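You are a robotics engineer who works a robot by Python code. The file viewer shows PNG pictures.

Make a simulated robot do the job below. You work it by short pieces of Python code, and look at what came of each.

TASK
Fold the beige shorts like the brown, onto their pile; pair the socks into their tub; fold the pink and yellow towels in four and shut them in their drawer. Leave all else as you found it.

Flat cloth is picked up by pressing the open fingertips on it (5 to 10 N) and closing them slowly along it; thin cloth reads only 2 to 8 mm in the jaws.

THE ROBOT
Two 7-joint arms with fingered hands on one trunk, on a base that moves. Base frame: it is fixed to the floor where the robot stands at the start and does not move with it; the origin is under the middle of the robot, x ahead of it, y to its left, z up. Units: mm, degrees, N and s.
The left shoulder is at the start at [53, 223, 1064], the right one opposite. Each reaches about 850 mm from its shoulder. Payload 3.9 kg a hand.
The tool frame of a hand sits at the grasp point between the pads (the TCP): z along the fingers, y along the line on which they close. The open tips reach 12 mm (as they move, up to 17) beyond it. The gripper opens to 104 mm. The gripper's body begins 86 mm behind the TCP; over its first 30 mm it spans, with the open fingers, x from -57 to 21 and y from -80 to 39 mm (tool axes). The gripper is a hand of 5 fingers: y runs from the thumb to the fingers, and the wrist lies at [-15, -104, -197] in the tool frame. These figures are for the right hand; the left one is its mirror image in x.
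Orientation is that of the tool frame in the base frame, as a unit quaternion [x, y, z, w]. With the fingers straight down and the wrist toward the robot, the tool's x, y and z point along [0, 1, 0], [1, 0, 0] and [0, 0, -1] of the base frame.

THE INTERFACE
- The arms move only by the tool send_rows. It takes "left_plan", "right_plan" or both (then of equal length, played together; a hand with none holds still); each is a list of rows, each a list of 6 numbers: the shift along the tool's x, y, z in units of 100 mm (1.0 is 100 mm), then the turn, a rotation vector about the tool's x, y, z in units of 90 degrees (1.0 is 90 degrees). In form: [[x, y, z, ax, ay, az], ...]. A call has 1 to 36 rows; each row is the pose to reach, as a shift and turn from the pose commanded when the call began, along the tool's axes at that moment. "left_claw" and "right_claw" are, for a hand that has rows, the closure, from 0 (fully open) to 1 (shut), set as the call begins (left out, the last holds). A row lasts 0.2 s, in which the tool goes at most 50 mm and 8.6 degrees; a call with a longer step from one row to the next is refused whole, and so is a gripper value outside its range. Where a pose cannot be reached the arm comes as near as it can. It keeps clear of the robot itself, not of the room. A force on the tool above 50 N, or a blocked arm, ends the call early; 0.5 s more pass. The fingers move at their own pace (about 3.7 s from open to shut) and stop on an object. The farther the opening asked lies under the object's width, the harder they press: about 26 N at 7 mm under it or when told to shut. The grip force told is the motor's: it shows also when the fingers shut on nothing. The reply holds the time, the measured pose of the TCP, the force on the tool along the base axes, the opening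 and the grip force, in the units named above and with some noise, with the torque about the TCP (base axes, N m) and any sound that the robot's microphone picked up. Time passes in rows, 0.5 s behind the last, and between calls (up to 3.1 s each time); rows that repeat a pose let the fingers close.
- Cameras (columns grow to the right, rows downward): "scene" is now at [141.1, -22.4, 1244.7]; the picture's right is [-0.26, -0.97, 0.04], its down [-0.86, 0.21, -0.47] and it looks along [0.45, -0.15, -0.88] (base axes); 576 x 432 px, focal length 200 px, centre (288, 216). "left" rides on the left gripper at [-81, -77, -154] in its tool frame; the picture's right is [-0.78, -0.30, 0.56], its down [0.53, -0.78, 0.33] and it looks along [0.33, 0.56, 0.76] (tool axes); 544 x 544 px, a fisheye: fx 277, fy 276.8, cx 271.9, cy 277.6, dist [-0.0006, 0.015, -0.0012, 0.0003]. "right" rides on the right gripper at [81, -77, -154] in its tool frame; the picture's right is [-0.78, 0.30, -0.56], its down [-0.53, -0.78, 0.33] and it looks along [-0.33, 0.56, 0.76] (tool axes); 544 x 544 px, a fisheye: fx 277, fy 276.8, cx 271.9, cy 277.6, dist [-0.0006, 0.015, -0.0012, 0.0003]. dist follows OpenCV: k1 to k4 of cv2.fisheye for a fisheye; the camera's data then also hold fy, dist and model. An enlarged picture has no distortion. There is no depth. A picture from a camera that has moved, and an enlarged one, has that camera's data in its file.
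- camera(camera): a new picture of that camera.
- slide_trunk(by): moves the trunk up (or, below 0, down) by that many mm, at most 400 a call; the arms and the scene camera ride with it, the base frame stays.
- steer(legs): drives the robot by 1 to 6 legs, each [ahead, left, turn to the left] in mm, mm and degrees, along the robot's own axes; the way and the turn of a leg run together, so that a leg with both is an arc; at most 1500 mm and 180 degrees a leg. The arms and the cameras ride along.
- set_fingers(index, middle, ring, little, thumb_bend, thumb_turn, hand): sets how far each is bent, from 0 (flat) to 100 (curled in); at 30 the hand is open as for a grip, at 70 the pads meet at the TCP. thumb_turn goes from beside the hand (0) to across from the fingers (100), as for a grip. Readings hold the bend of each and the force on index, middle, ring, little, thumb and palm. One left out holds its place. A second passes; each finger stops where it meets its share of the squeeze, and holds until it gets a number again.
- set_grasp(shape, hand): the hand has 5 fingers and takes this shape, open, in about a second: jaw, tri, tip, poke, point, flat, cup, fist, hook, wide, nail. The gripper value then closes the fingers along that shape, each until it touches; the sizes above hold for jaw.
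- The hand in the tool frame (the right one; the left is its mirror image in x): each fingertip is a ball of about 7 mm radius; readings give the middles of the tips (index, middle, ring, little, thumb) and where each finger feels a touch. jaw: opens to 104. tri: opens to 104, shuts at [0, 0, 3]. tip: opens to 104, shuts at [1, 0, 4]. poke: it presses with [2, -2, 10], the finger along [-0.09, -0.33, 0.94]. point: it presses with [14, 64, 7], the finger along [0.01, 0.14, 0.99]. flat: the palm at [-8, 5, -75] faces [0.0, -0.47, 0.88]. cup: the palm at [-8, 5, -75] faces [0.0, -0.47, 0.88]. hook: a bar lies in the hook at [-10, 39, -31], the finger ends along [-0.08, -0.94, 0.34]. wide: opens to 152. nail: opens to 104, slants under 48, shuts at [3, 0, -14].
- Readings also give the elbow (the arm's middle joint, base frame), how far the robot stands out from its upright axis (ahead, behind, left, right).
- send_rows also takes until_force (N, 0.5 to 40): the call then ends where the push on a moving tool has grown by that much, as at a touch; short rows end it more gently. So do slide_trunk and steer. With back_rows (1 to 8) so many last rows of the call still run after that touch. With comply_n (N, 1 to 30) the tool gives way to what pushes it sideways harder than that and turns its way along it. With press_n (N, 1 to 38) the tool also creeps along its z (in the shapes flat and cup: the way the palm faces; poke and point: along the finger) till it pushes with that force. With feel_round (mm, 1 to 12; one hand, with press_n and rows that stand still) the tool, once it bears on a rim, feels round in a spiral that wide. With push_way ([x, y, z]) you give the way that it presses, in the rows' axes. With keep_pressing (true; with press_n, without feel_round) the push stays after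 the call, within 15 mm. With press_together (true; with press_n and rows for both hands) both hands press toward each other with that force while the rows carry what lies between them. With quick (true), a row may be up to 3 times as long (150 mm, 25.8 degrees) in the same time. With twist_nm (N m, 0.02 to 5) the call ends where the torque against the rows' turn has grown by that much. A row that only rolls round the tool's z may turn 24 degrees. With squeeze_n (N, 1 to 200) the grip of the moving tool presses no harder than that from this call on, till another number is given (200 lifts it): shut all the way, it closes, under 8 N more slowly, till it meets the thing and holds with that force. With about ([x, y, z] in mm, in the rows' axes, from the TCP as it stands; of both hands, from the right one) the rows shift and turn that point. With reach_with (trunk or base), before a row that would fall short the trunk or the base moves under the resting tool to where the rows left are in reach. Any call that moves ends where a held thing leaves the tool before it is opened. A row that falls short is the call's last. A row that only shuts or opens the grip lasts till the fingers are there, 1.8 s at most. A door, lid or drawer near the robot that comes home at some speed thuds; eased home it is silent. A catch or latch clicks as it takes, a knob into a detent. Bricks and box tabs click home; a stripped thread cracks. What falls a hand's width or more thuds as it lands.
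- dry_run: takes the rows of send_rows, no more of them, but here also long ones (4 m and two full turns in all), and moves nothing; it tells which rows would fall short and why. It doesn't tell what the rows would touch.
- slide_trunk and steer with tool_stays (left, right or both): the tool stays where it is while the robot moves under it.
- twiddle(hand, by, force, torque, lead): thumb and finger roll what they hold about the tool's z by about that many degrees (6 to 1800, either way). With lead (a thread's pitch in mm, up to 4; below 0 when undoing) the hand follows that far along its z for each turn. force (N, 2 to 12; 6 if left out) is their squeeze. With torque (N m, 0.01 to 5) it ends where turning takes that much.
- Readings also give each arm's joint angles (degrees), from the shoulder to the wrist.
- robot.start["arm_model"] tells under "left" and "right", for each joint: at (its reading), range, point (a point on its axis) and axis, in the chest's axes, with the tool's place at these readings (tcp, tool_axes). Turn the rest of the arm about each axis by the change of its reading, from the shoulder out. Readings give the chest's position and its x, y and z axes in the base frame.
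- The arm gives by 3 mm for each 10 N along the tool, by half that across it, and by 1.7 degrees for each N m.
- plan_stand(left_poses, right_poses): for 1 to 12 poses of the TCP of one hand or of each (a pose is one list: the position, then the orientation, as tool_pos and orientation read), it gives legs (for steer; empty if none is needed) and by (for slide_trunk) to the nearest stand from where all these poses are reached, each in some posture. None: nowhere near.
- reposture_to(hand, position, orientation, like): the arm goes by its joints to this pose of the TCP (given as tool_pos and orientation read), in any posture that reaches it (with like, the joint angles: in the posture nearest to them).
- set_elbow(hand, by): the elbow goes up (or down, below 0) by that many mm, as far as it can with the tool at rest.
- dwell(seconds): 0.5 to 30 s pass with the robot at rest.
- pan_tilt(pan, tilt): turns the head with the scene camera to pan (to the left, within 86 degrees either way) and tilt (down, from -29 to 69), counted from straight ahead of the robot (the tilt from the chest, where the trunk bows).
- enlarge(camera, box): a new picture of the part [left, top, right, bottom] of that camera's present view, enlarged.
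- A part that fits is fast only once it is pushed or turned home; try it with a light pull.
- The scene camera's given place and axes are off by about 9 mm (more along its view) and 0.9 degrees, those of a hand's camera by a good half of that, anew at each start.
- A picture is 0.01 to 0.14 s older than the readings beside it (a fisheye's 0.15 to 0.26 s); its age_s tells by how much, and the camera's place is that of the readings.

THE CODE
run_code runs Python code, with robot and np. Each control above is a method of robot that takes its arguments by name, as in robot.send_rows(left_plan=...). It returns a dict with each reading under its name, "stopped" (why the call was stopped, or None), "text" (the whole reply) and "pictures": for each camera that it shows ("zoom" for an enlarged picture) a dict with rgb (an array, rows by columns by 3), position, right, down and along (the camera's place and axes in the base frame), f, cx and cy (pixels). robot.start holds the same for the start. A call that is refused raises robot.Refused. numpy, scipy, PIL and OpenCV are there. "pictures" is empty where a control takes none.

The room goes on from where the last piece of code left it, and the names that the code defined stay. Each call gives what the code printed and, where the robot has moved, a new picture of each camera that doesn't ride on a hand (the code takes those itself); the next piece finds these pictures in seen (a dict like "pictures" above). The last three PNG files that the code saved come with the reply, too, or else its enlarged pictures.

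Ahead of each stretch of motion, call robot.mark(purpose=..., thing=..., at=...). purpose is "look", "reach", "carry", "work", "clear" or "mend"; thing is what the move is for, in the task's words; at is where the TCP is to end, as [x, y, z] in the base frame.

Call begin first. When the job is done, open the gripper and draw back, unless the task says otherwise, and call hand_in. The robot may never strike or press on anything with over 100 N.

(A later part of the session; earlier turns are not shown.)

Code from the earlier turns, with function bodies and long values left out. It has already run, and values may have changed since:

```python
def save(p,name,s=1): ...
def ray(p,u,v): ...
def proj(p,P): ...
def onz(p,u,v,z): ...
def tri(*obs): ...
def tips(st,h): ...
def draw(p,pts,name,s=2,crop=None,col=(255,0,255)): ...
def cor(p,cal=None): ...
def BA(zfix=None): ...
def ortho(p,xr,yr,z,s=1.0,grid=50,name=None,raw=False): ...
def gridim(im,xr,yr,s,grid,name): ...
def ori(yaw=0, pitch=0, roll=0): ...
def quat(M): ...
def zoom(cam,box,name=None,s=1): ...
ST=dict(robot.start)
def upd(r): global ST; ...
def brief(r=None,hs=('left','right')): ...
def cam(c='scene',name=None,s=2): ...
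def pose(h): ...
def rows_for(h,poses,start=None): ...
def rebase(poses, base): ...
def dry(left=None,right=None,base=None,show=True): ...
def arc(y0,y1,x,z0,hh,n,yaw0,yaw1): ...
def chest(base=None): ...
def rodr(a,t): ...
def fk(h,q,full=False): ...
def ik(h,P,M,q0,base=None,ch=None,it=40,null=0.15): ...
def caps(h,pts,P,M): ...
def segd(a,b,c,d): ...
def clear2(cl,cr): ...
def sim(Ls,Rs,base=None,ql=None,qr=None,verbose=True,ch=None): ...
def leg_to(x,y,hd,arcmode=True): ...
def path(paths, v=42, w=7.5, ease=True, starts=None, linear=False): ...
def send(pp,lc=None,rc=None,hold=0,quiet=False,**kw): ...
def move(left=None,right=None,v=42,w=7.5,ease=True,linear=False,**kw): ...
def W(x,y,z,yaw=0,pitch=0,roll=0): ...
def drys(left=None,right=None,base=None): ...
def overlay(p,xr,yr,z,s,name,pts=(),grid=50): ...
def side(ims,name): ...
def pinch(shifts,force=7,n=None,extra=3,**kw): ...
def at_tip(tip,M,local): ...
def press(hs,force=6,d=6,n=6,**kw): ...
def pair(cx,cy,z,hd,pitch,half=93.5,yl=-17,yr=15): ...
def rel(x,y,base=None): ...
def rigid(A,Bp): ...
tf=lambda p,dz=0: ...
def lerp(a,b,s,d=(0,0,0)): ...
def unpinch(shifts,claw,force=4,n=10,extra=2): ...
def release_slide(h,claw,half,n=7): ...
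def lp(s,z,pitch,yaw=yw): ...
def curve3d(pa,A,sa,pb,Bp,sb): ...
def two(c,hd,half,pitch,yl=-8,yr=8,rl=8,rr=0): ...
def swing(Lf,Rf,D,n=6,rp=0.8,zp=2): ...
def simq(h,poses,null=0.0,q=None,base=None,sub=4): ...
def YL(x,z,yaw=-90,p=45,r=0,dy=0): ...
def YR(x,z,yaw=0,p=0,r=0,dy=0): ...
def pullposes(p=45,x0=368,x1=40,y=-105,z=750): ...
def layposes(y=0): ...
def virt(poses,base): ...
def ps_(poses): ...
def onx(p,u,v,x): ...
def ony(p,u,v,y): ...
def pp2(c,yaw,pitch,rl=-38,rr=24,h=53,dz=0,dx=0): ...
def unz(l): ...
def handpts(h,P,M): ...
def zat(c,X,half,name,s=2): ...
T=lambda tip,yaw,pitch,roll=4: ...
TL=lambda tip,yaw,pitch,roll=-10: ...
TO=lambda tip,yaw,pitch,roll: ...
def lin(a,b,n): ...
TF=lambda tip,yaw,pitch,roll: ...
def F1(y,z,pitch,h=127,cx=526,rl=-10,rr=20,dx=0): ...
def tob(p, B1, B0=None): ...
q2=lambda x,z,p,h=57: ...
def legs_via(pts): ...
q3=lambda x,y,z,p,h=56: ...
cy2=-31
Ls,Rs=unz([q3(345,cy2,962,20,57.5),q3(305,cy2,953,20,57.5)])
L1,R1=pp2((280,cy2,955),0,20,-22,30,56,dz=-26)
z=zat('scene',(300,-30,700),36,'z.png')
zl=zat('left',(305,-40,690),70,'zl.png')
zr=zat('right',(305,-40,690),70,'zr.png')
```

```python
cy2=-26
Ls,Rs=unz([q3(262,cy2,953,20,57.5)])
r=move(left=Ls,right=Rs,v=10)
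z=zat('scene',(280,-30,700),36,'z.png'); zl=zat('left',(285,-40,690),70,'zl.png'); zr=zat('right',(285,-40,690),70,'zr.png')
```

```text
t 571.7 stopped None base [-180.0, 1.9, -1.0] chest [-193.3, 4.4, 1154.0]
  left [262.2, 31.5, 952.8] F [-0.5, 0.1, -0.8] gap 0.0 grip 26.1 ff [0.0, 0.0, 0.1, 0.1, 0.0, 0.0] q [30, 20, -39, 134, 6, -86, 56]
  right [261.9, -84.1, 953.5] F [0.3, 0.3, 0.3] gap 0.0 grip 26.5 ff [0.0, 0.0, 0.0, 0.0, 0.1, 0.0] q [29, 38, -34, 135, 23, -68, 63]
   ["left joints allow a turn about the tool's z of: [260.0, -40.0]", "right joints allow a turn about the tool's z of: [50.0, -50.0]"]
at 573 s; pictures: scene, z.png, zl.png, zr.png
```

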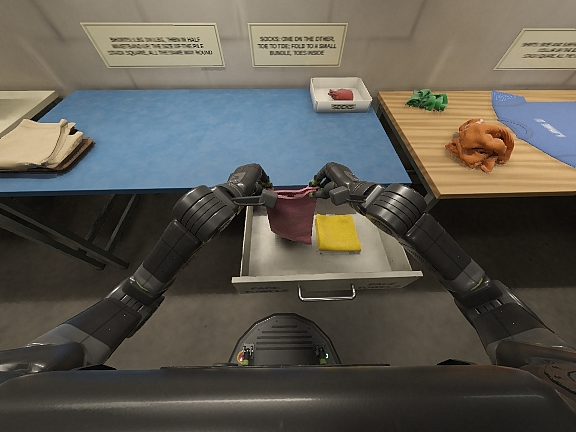

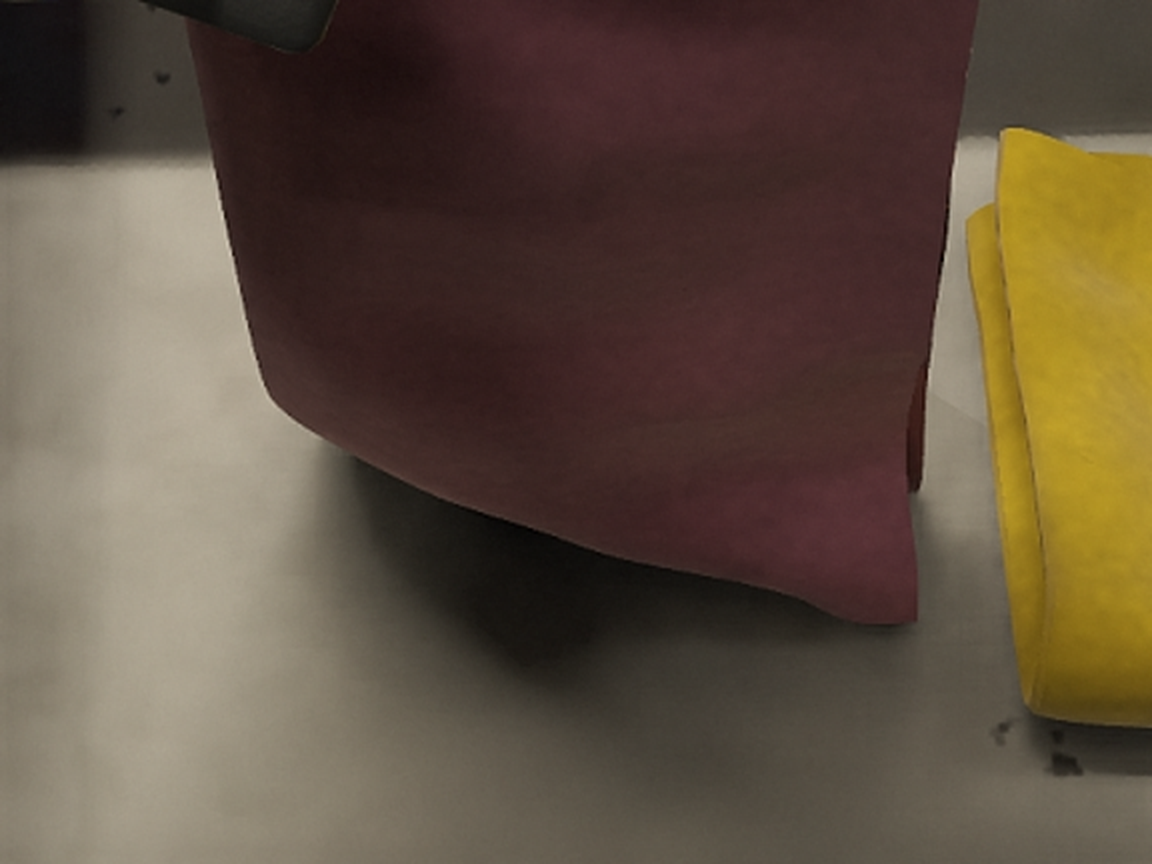

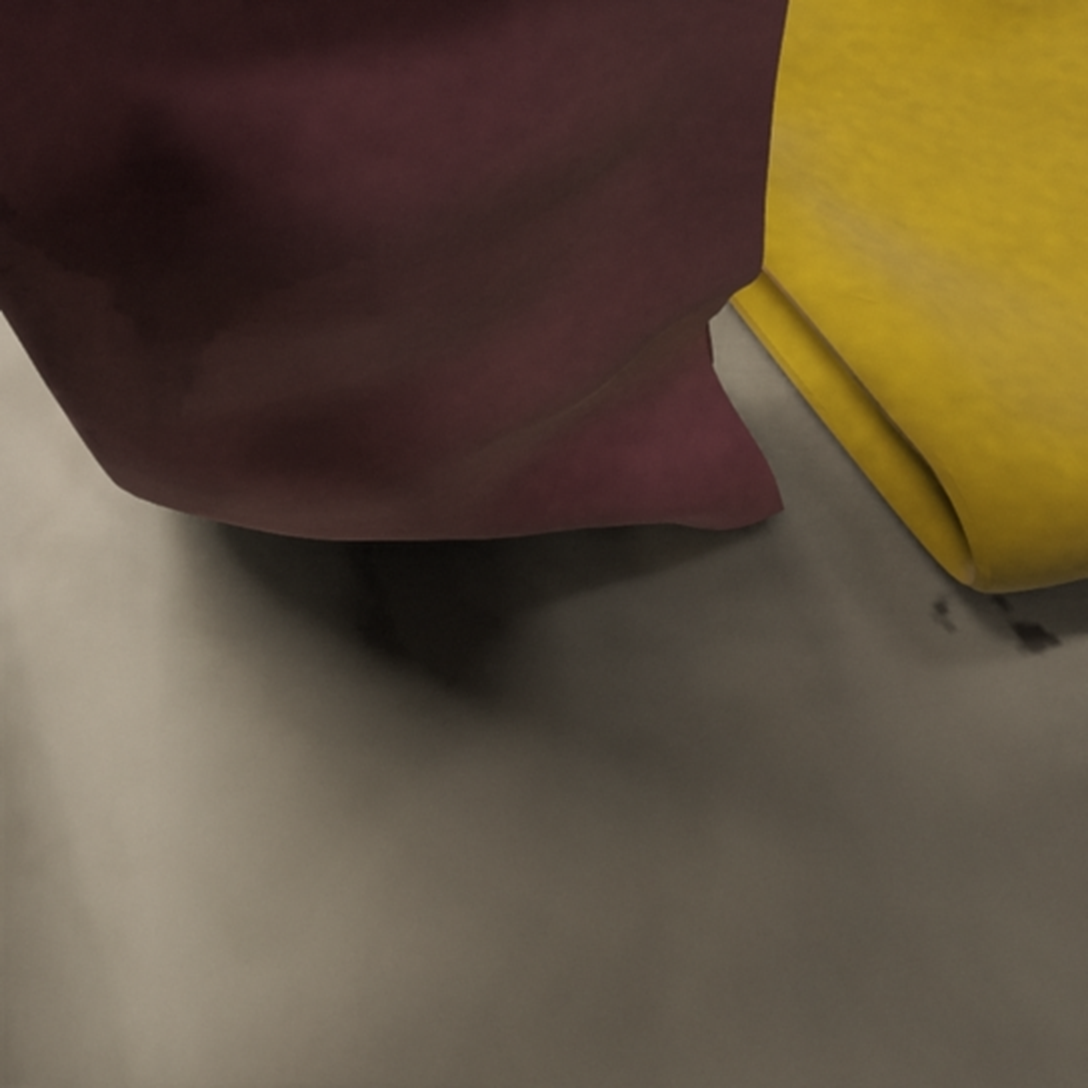

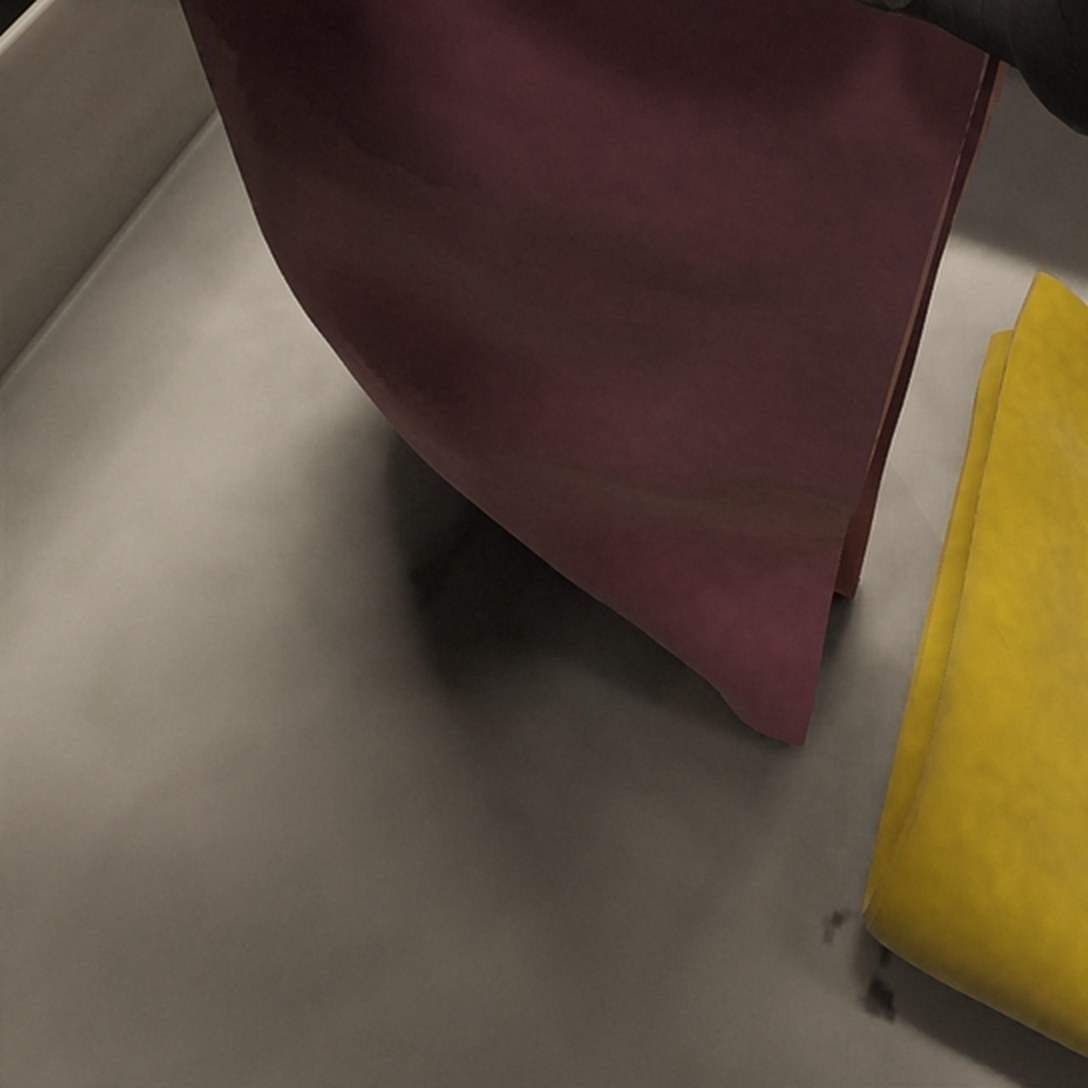

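```python
print('near',tri((cor(z),917/2,621/2),(cor(zl),781/2,512/2),(cor(zr),804/2,745/2)))
print('far',tri((cor(z),919/2,490/2),(cor(zr),852/2,597/2)),tri((cor(z),919/2,490/2),(cor(zl),713/2,361/2)),onz(cor(z),919/2,490/2,672).round(),onz(cor(zr),852/2,597/2,672).round())
print('near onz',onz(cor(z),917/2,621/2,672).round(),onz(cor(zr),804/2,745/2,672).round(),onz(cor(zl),781/2,512/2,672).round())
z3=zoom('right',(235,365,300,450),'z3.png',2); z2=zat('scene',(270,-105,690),14,'z2.png')
```

```text
near (array([ 241.5, -108.6,  673. ]), [0.9, 2.1, 2.9])
far (array([ 263.2, -109.3,  697.8]), [0.9, 0.9]) (array([ 274.1, -112.6,  681.4]), [2.0, 2.0]) [ 277. -113.  672.] [ 271. -112.  672.]
near onz [ 243. -109.  672.] [ 239. -109.  672.] [ 244. -108.  672.]
at 573 s; pictures: z3.png, z2.png
```

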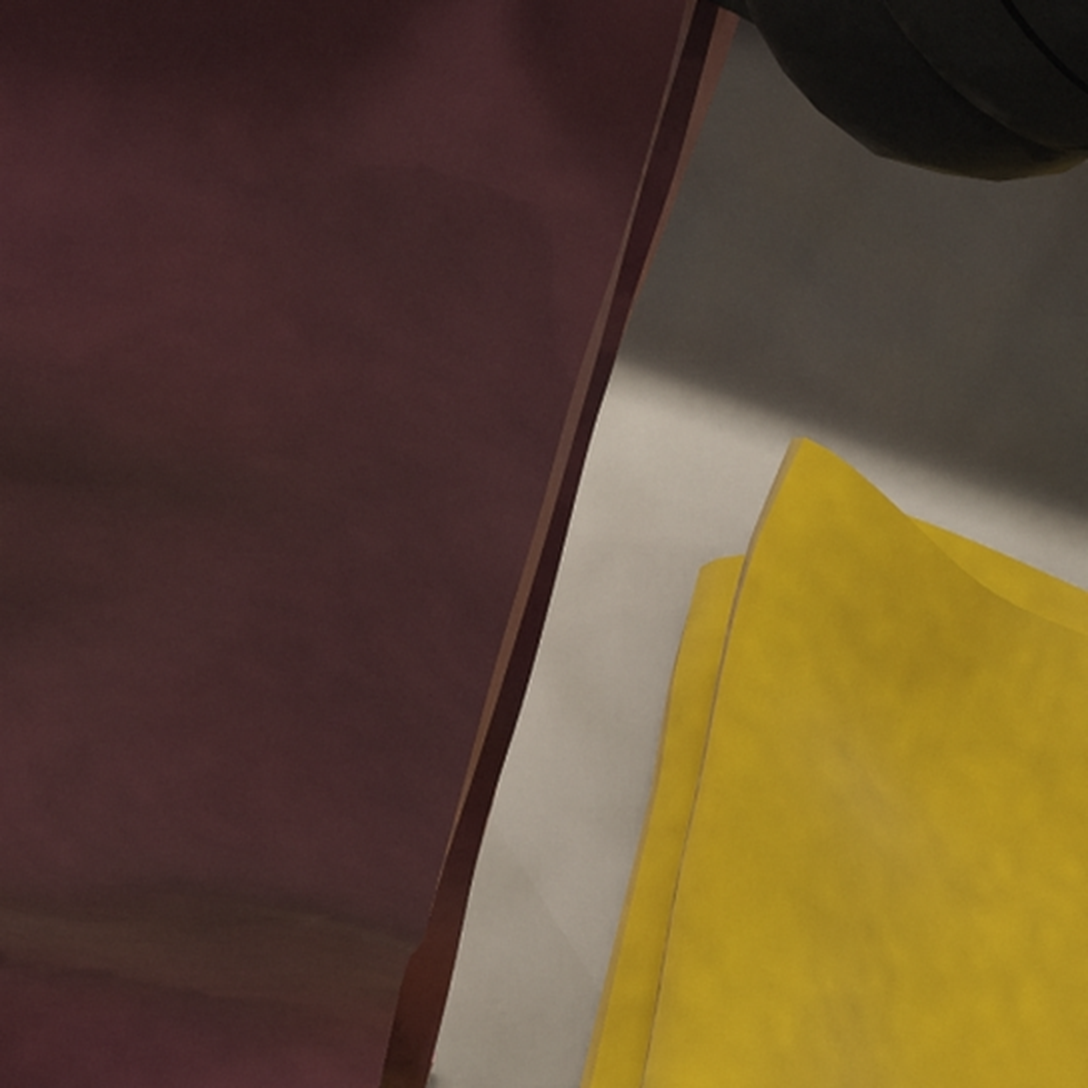

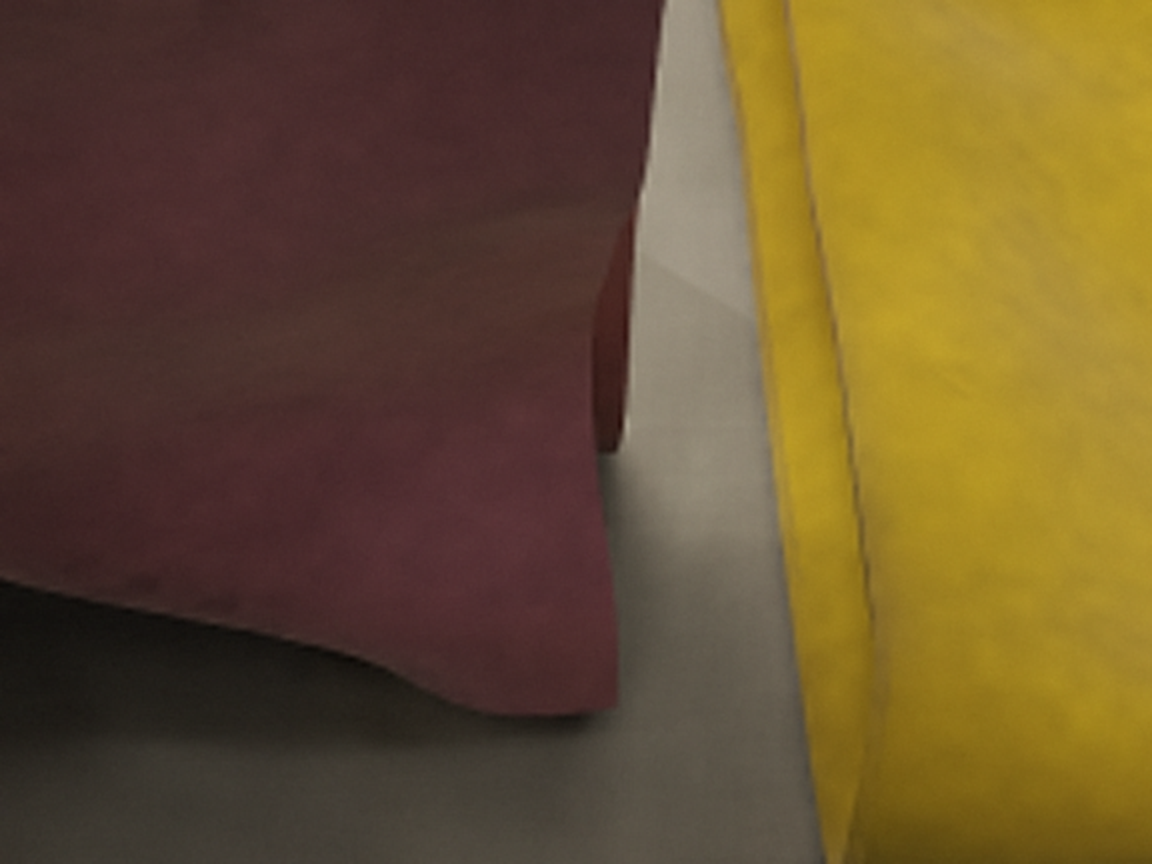

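```python
robot.mark(purpose='work',thing='pink towel',at=[325,cy2,945])
Ls,Rs=unz([q3(285,cy2,959,18,58),q3(325,cy2,948,16,58)])
r=move(left=Ls,right=Rs,v=18)
z=zat('scene',(290,-30,690),36,'z.png'); zl=zat('left',(295,-40,680),70,'zl.png'); zr=zat('right',(295,-40,680),70,'zr.png')
```

```text
t 574.2 stopped None base [-180.0, 1.9, -1.0] chest [-192.6, 4.4, 1153.5]
  left [325.4, 32.1, 948.1] F [-0.6, 0.1, -0.4] gap 0.0 grip 26.5 ff [0.1, 0.0, 0.0, 0.0, 0.0, 0.1] q [37, 19, -36, 121, 14, -82, 54]
  right [325.2, -83.6, 947.8] F [0.1, 0.0, 0.3] gap 0.0 grip 26.0 ff [0.0, 0.0, 0.0, 0.1, 0.0, 0.0] q [38, 35, -36, 121, 31, -64, 59]
   ["left joints allow a turn about the tool's z of: [230.0, -50.0]", "right joints allow a turn about the tool's z of: [60.0, -220.0]"]
at 575 s; pictures: scene, z.png, zl.png, zr.png
```

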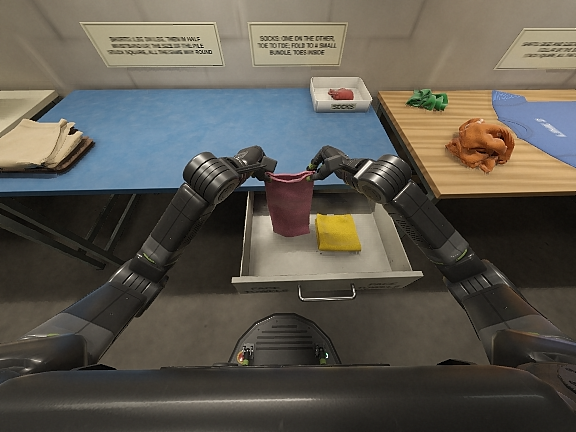

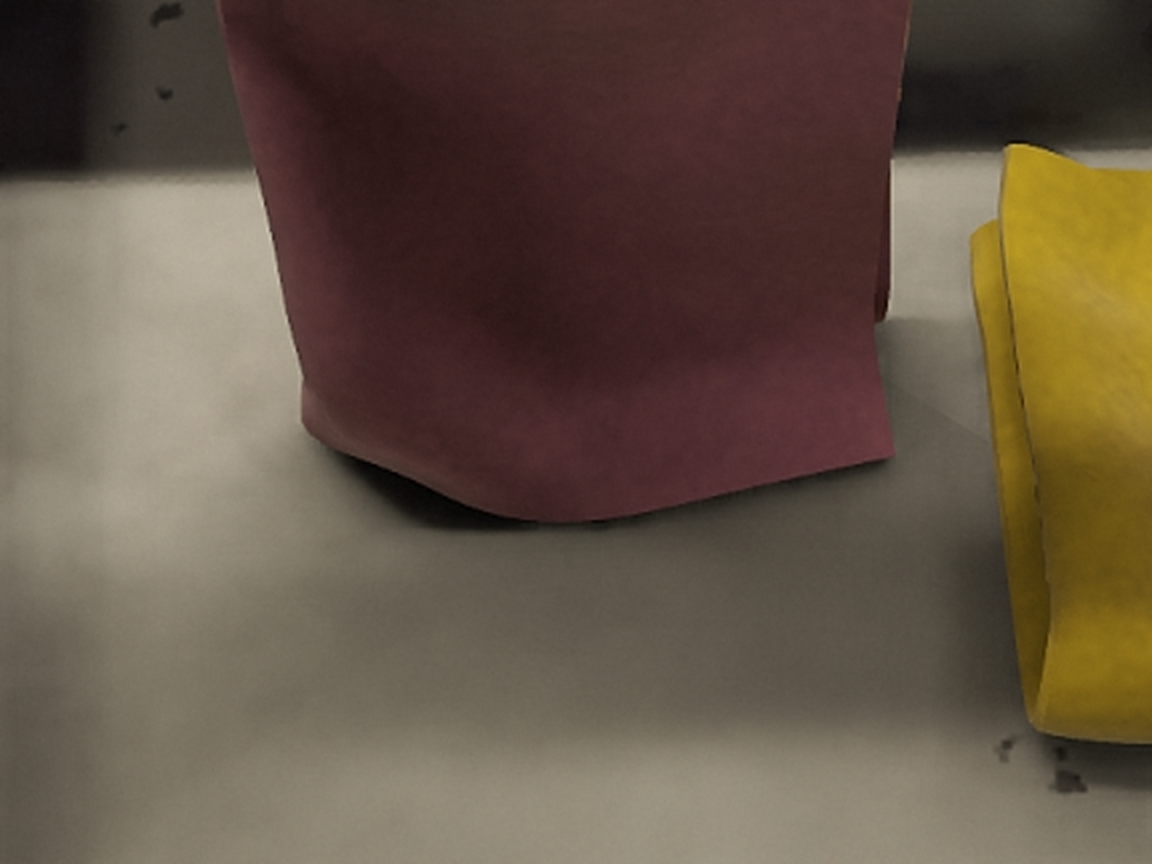

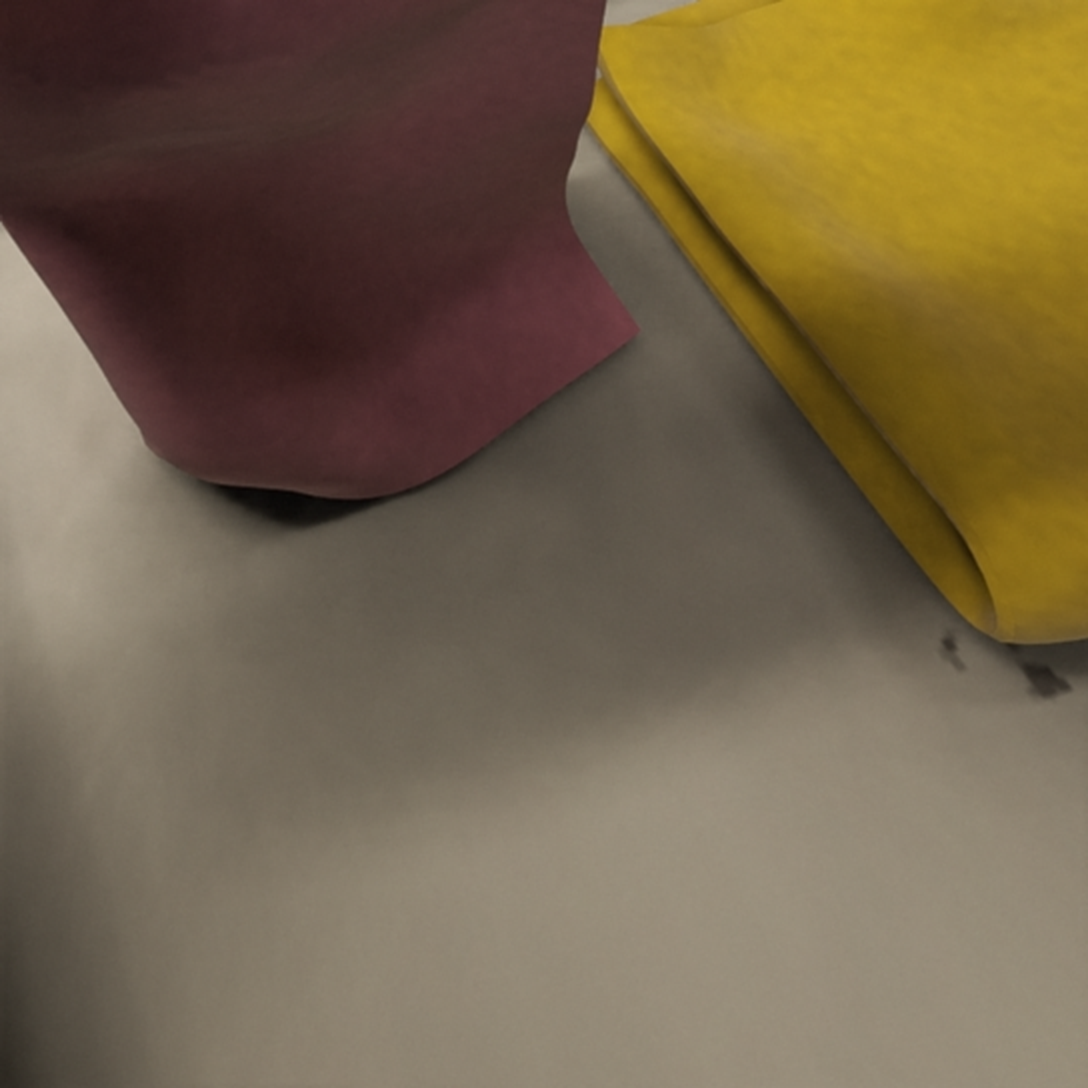

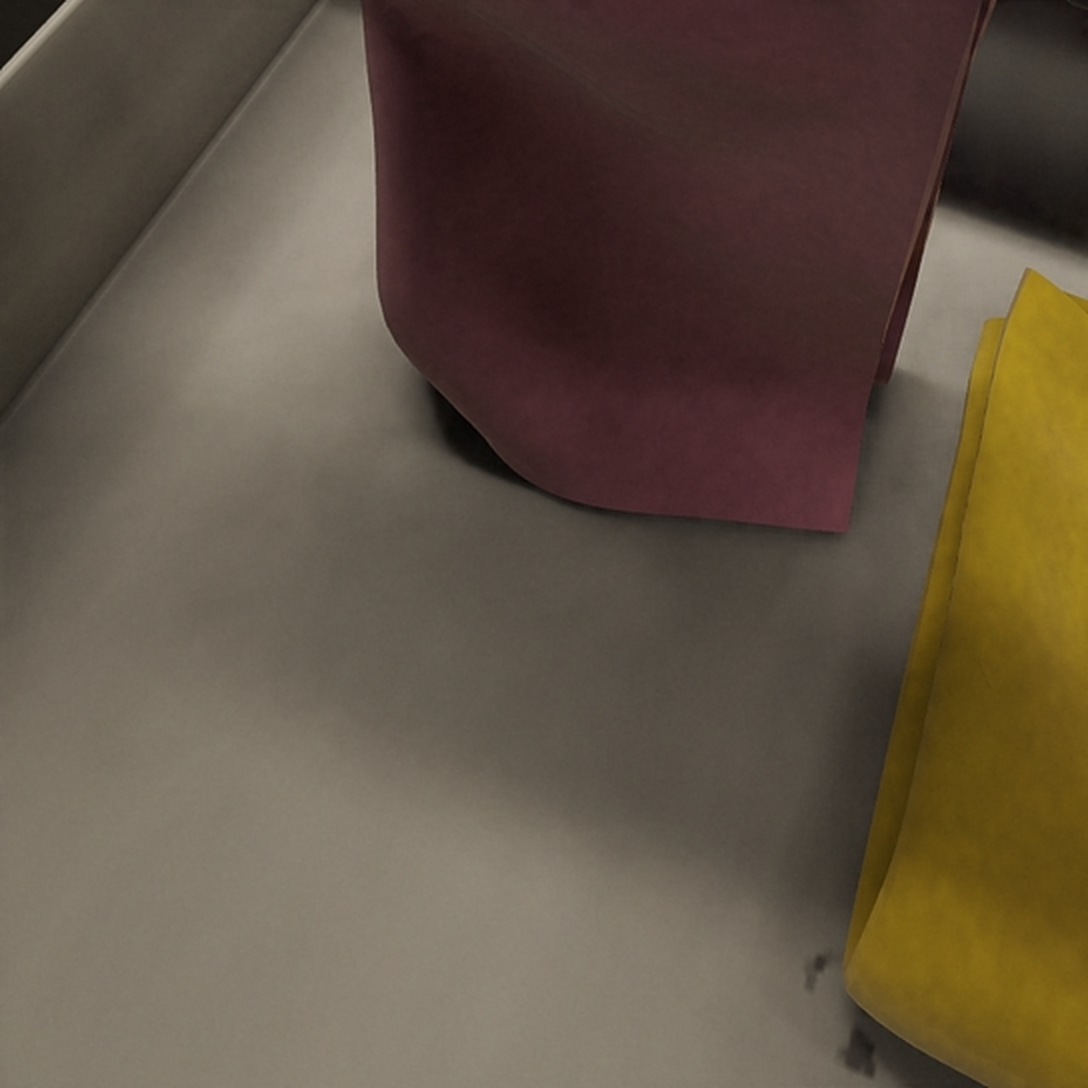

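```python
brief(ST,['left','right']) if False else None
print(pose('left'),pose('right'))
ps=cam('scene','s.png',2)
pl=cam('left','l.png',2)
pr=cam('right','r.png',2)
```

```text
(array([325.4,  32.1, 948.1]), array([[ 1.05098579e-01,  9.60152671e-01,  2.58961650e-01],
       [ 9.25679634e-01,  7.07774928e-04, -3.78307698e-01],
       [-3.63416434e-01,  2.79475127e-01, -8.88719387e-01]])) (array([325.2, -83.6, 947.8]), array([[-1.42437703e-01,  9.59940958e-01,  2.41298274e-01],
       [ 8.62498425e-01,  7.72020073e-04,  5.06059158e-01],
       [ 4.85600626e-01,  2.80201285e-01, -8.28057529e-01]]))
at 575 s; pictures: s.png, l.png, r.png
```

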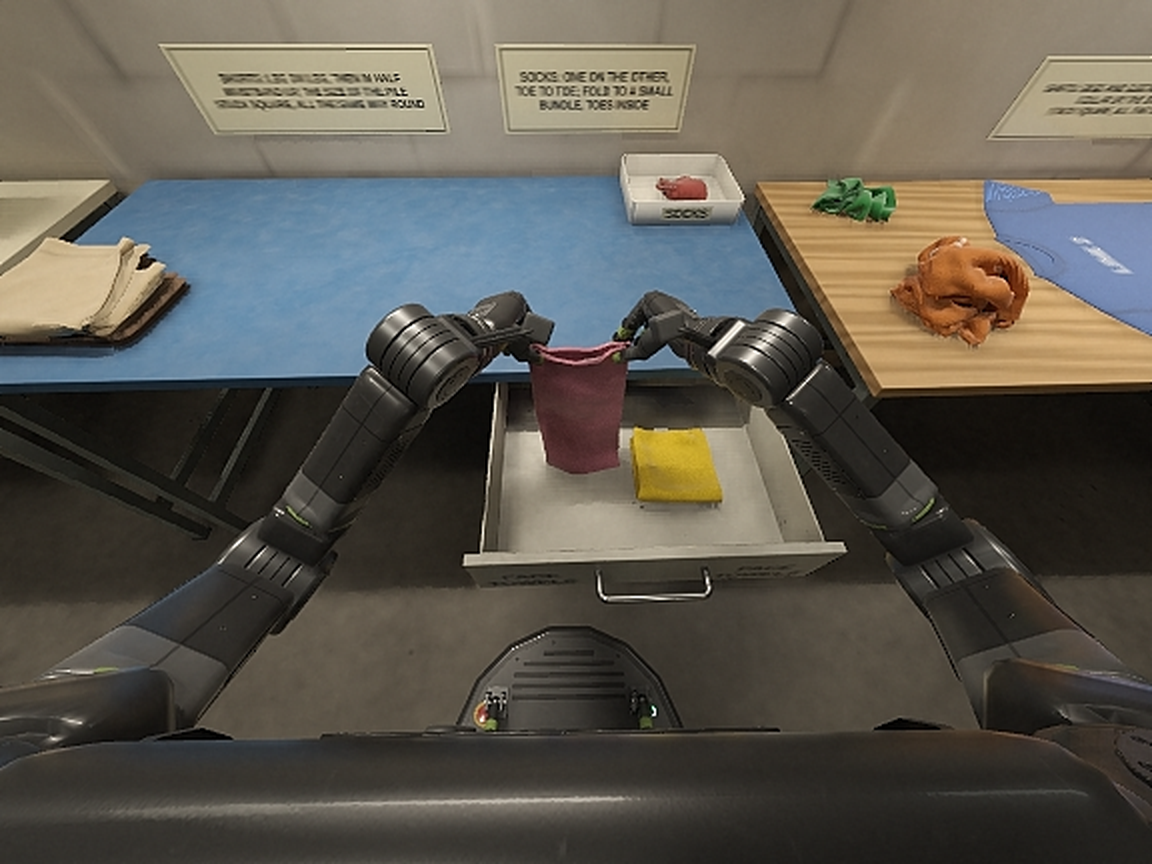

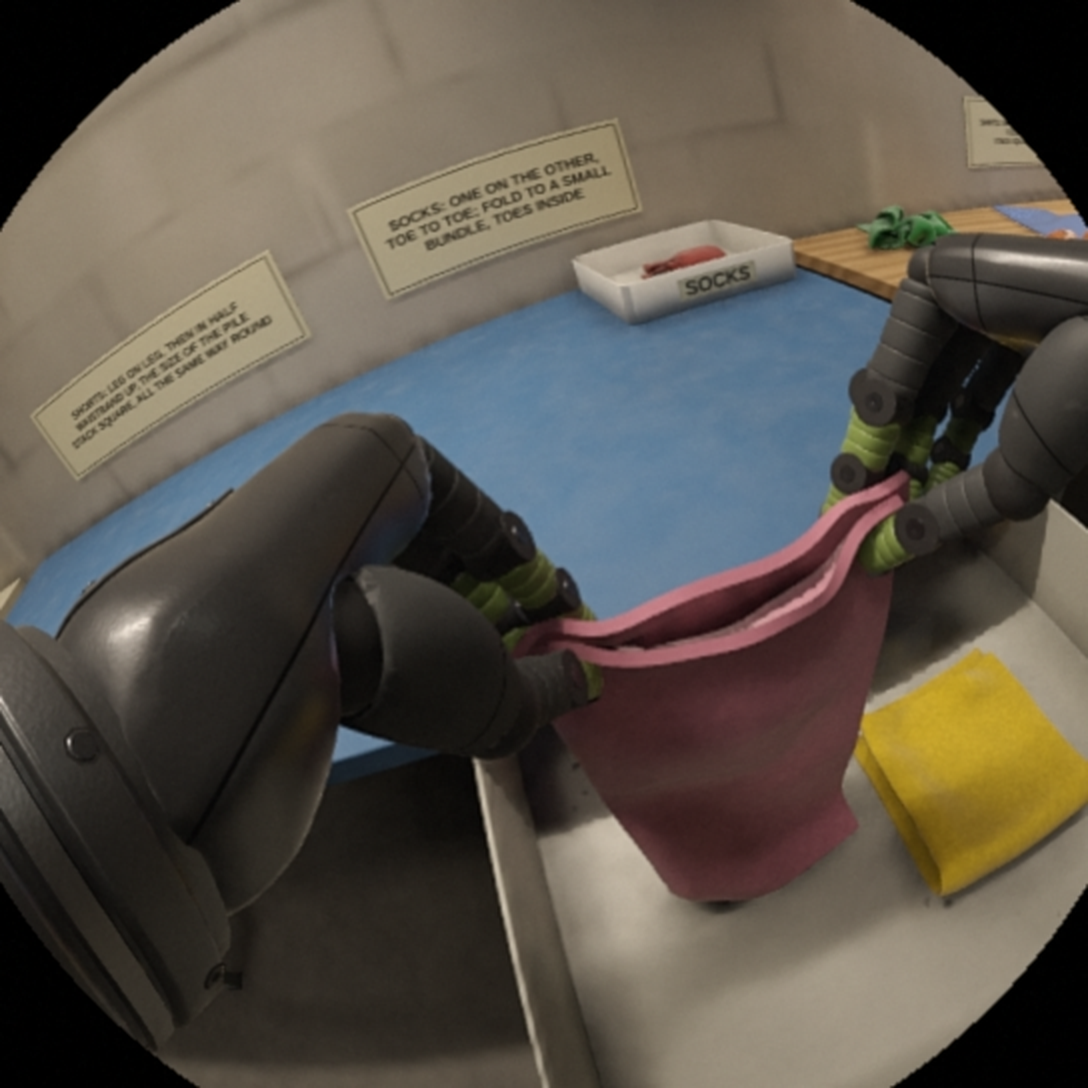

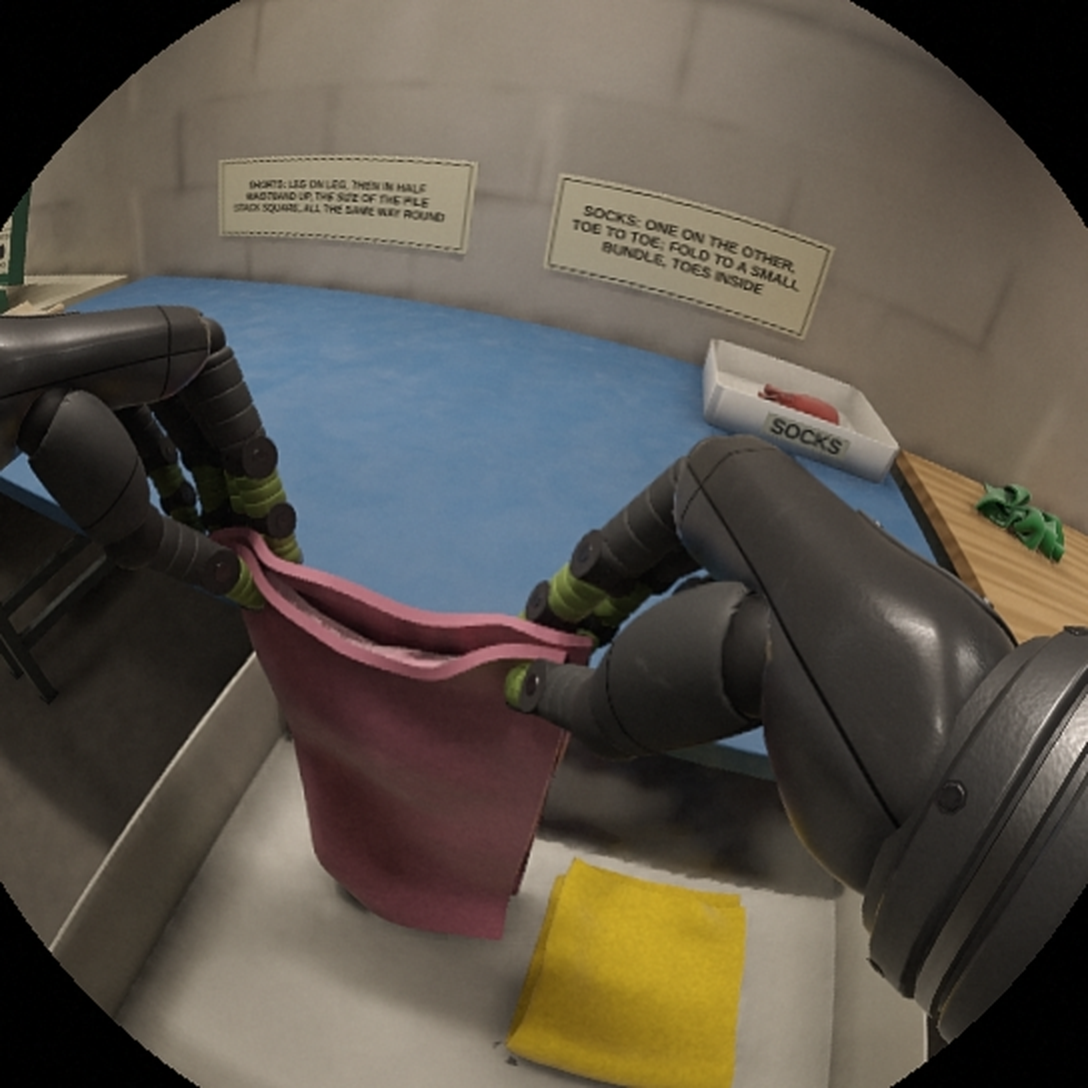

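```python
z1=zat('right',np.array([325,-100,690]),45,'z1.png')
z2=zat('scene',np.array([325,-100,690]),30,'z2.png')
z3=zat('left',np.array([325,-30,690]),70,'z3.png')
```

```text
at 575 s; pictures: z1.png, z2.png, z3.png
```

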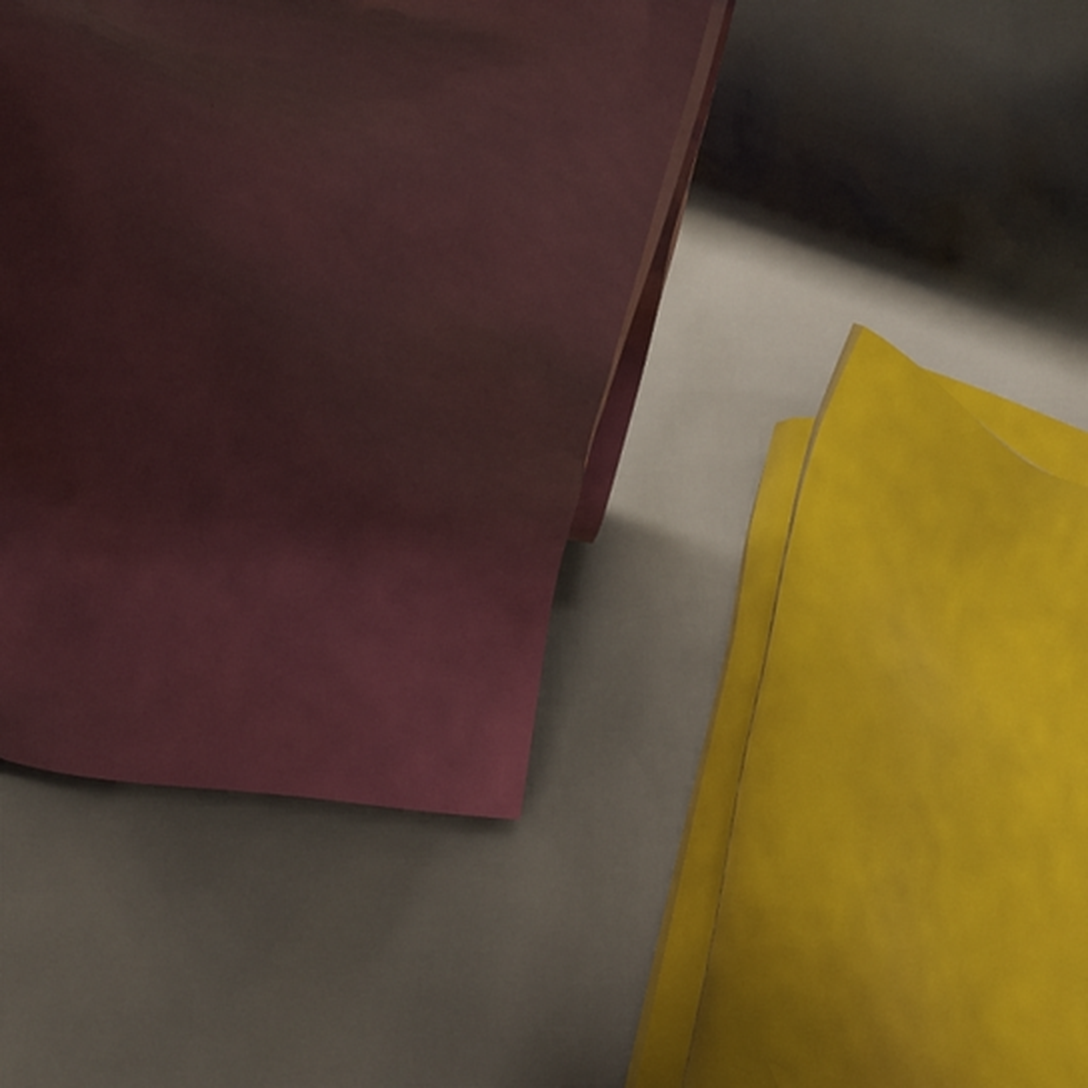

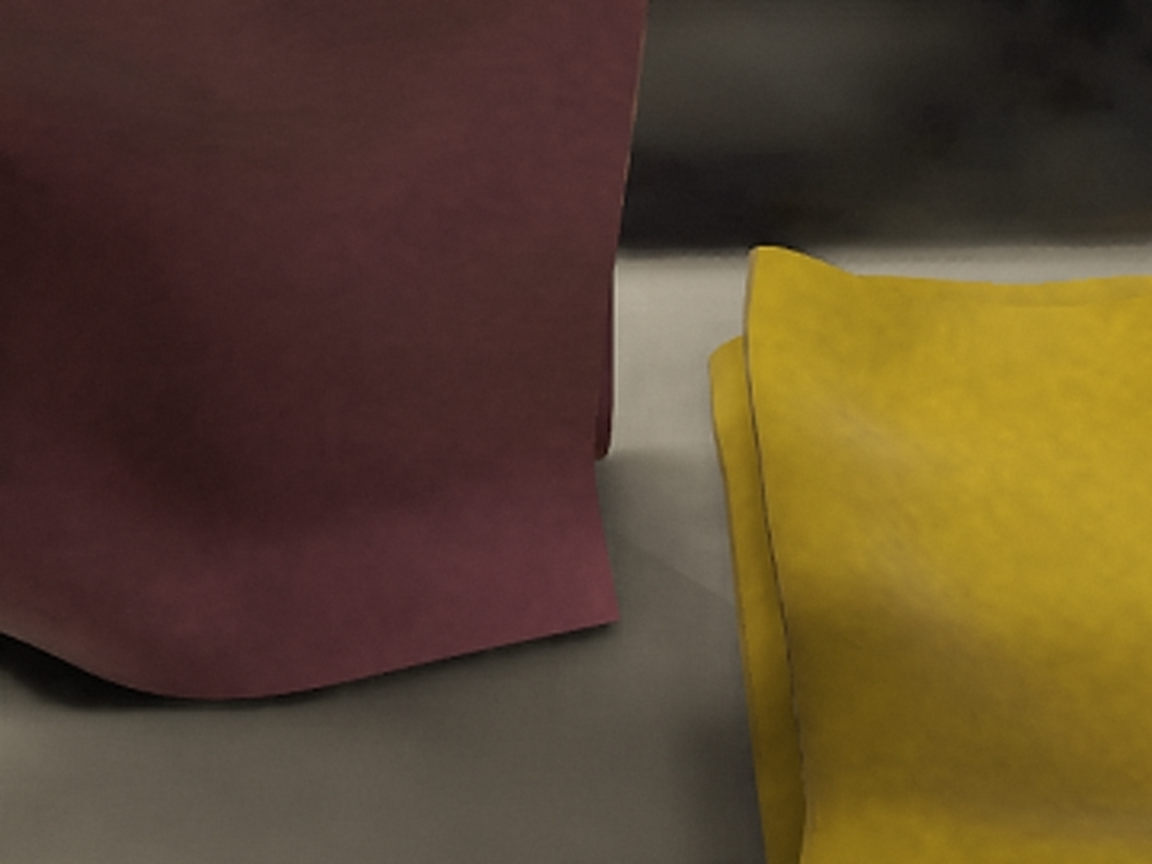

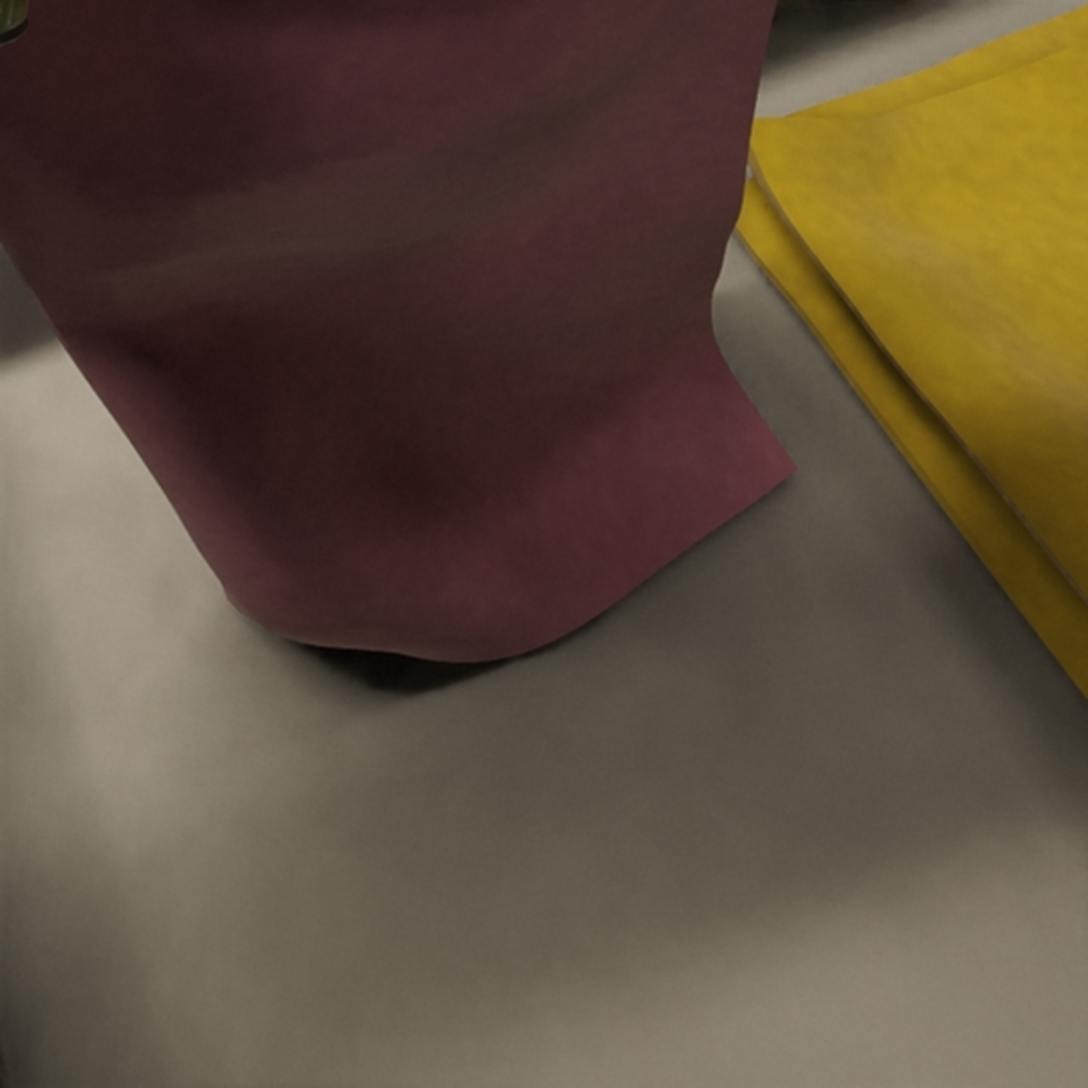

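```python
print('far',tri((cor(z1),595/2,541/2),(cor(z2),605/2,458/2)))
print('near',tri((cor(z1),521/2,819/2),(cor(z2),620/2,621/2),(cor(z3),796/2,467/2)))
print('far on floor',onz(cor(z1),595/2,541/2,671),onz(cor(z2),605/2,458/2,671))
print('near on floor',onz(cor(z1),521/2,819/2,673),onz(cor(z2),620/2,621/2,673),onz(cor(z3),796/2,467/2,673))
for p in (z1,z2,z3): print(p['position'],p['f'])
for X in ([335,-105,671],[350,-105,671],[365,-105,671],[335,-105,700],[335,-105,730]):
    print(X,[np.round(np.array(proj(cor(p),np.array(X,float)))*2) for p in (z1,z2,z3)])
from PIL import Image
a=z1['rgb'][150:310,250:350].astype(float); a=np.clip(a*2.2,0,255).astype(np.uint8)
Image.fromarray(a).resize((700,1120),Image.BICUBIC).save('c1.png')
```

```text
far (array([ 316.9, -106.3,  692.2]), [1.3, 1.3])
near (array([ 287.9, -107. ,  676.6]), [3.3, 0.7, 2.6])
far on floor [ 322.5775821  -108.43362013  671.        ] [ 330.34448961 -108.35526327  671.        ]
near on floor [ 285.39974451 -108.05410439  673.        ] [ 290.69402219 -107.45538087  673.        ] [ 291.1550488  -107.53569623  673.        ]
[ 201.9  -91.1 1093.3] 1095.9
[ -78.5    1.8 1341.9] 1915.1
[ 202.8   14.7 1093.7] 644.9
[335, -105, 671] [array([597., 450.]), array([586., 440.]), array([667., 301.])]
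[350, -105, 671] [array([623., 354.]), array([580., 379.]), array([631., 250.])]
[365, -105, 671] [array([647., 264.]), array([574., 319.]), array([598., 201.])]
[335, -105, 700] [array([621., 389.]), array([600., 363.]), array([677., 257.])]
[335, -105, 730] [array([648., 318.]), array([615., 279.]), array([688., 205.])]
at 575 s; pictures: c1.png
```

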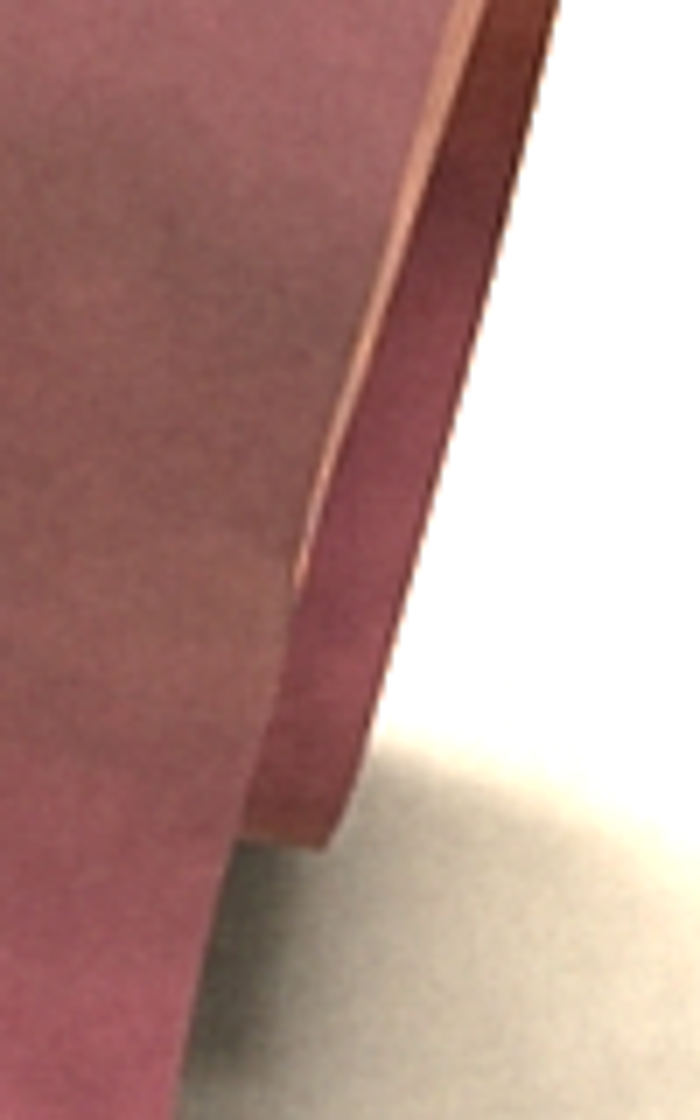

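```python
import inspect
seq=[q3(265,-26,984,16,58),q3(195,-45,985,14,58),q3(178,-95,973,14,58)]
L,R=unz(seq)
print(drys(L,R))
seq2=seq+[q3(235,-95,962,16,58),q3(285,-95,920,16,58),q3(310,-95,890,16,58)]
L,R=unz(seq2)
print(drys(L,R))
# yellow towel's near-left corner
z4=zat('scene',np.array([270,-170,690]),48,'z4.png')
```

```text
right hand would fall short: row 2, 3 (row 2: joint 4 at its end (1 is at the shoulder); short by 22.0 mm and 1.0 degrees; the last pose is in reach with the trunk moved by 100.0 mm; with reach_with the robot looks for a place from which the rows are in reach)
None
right hand would fall short: row 2, 3, 4 (row 2: joint 4 at its end (1 is at the shoulder); short by 22.0 mm and 1.0 degrees; another posture of the arm reaches the last pose; with reach_with the robot looks for a place from which the rows are in reach)
None
at 575 s; pictures: scene, z4.png
```

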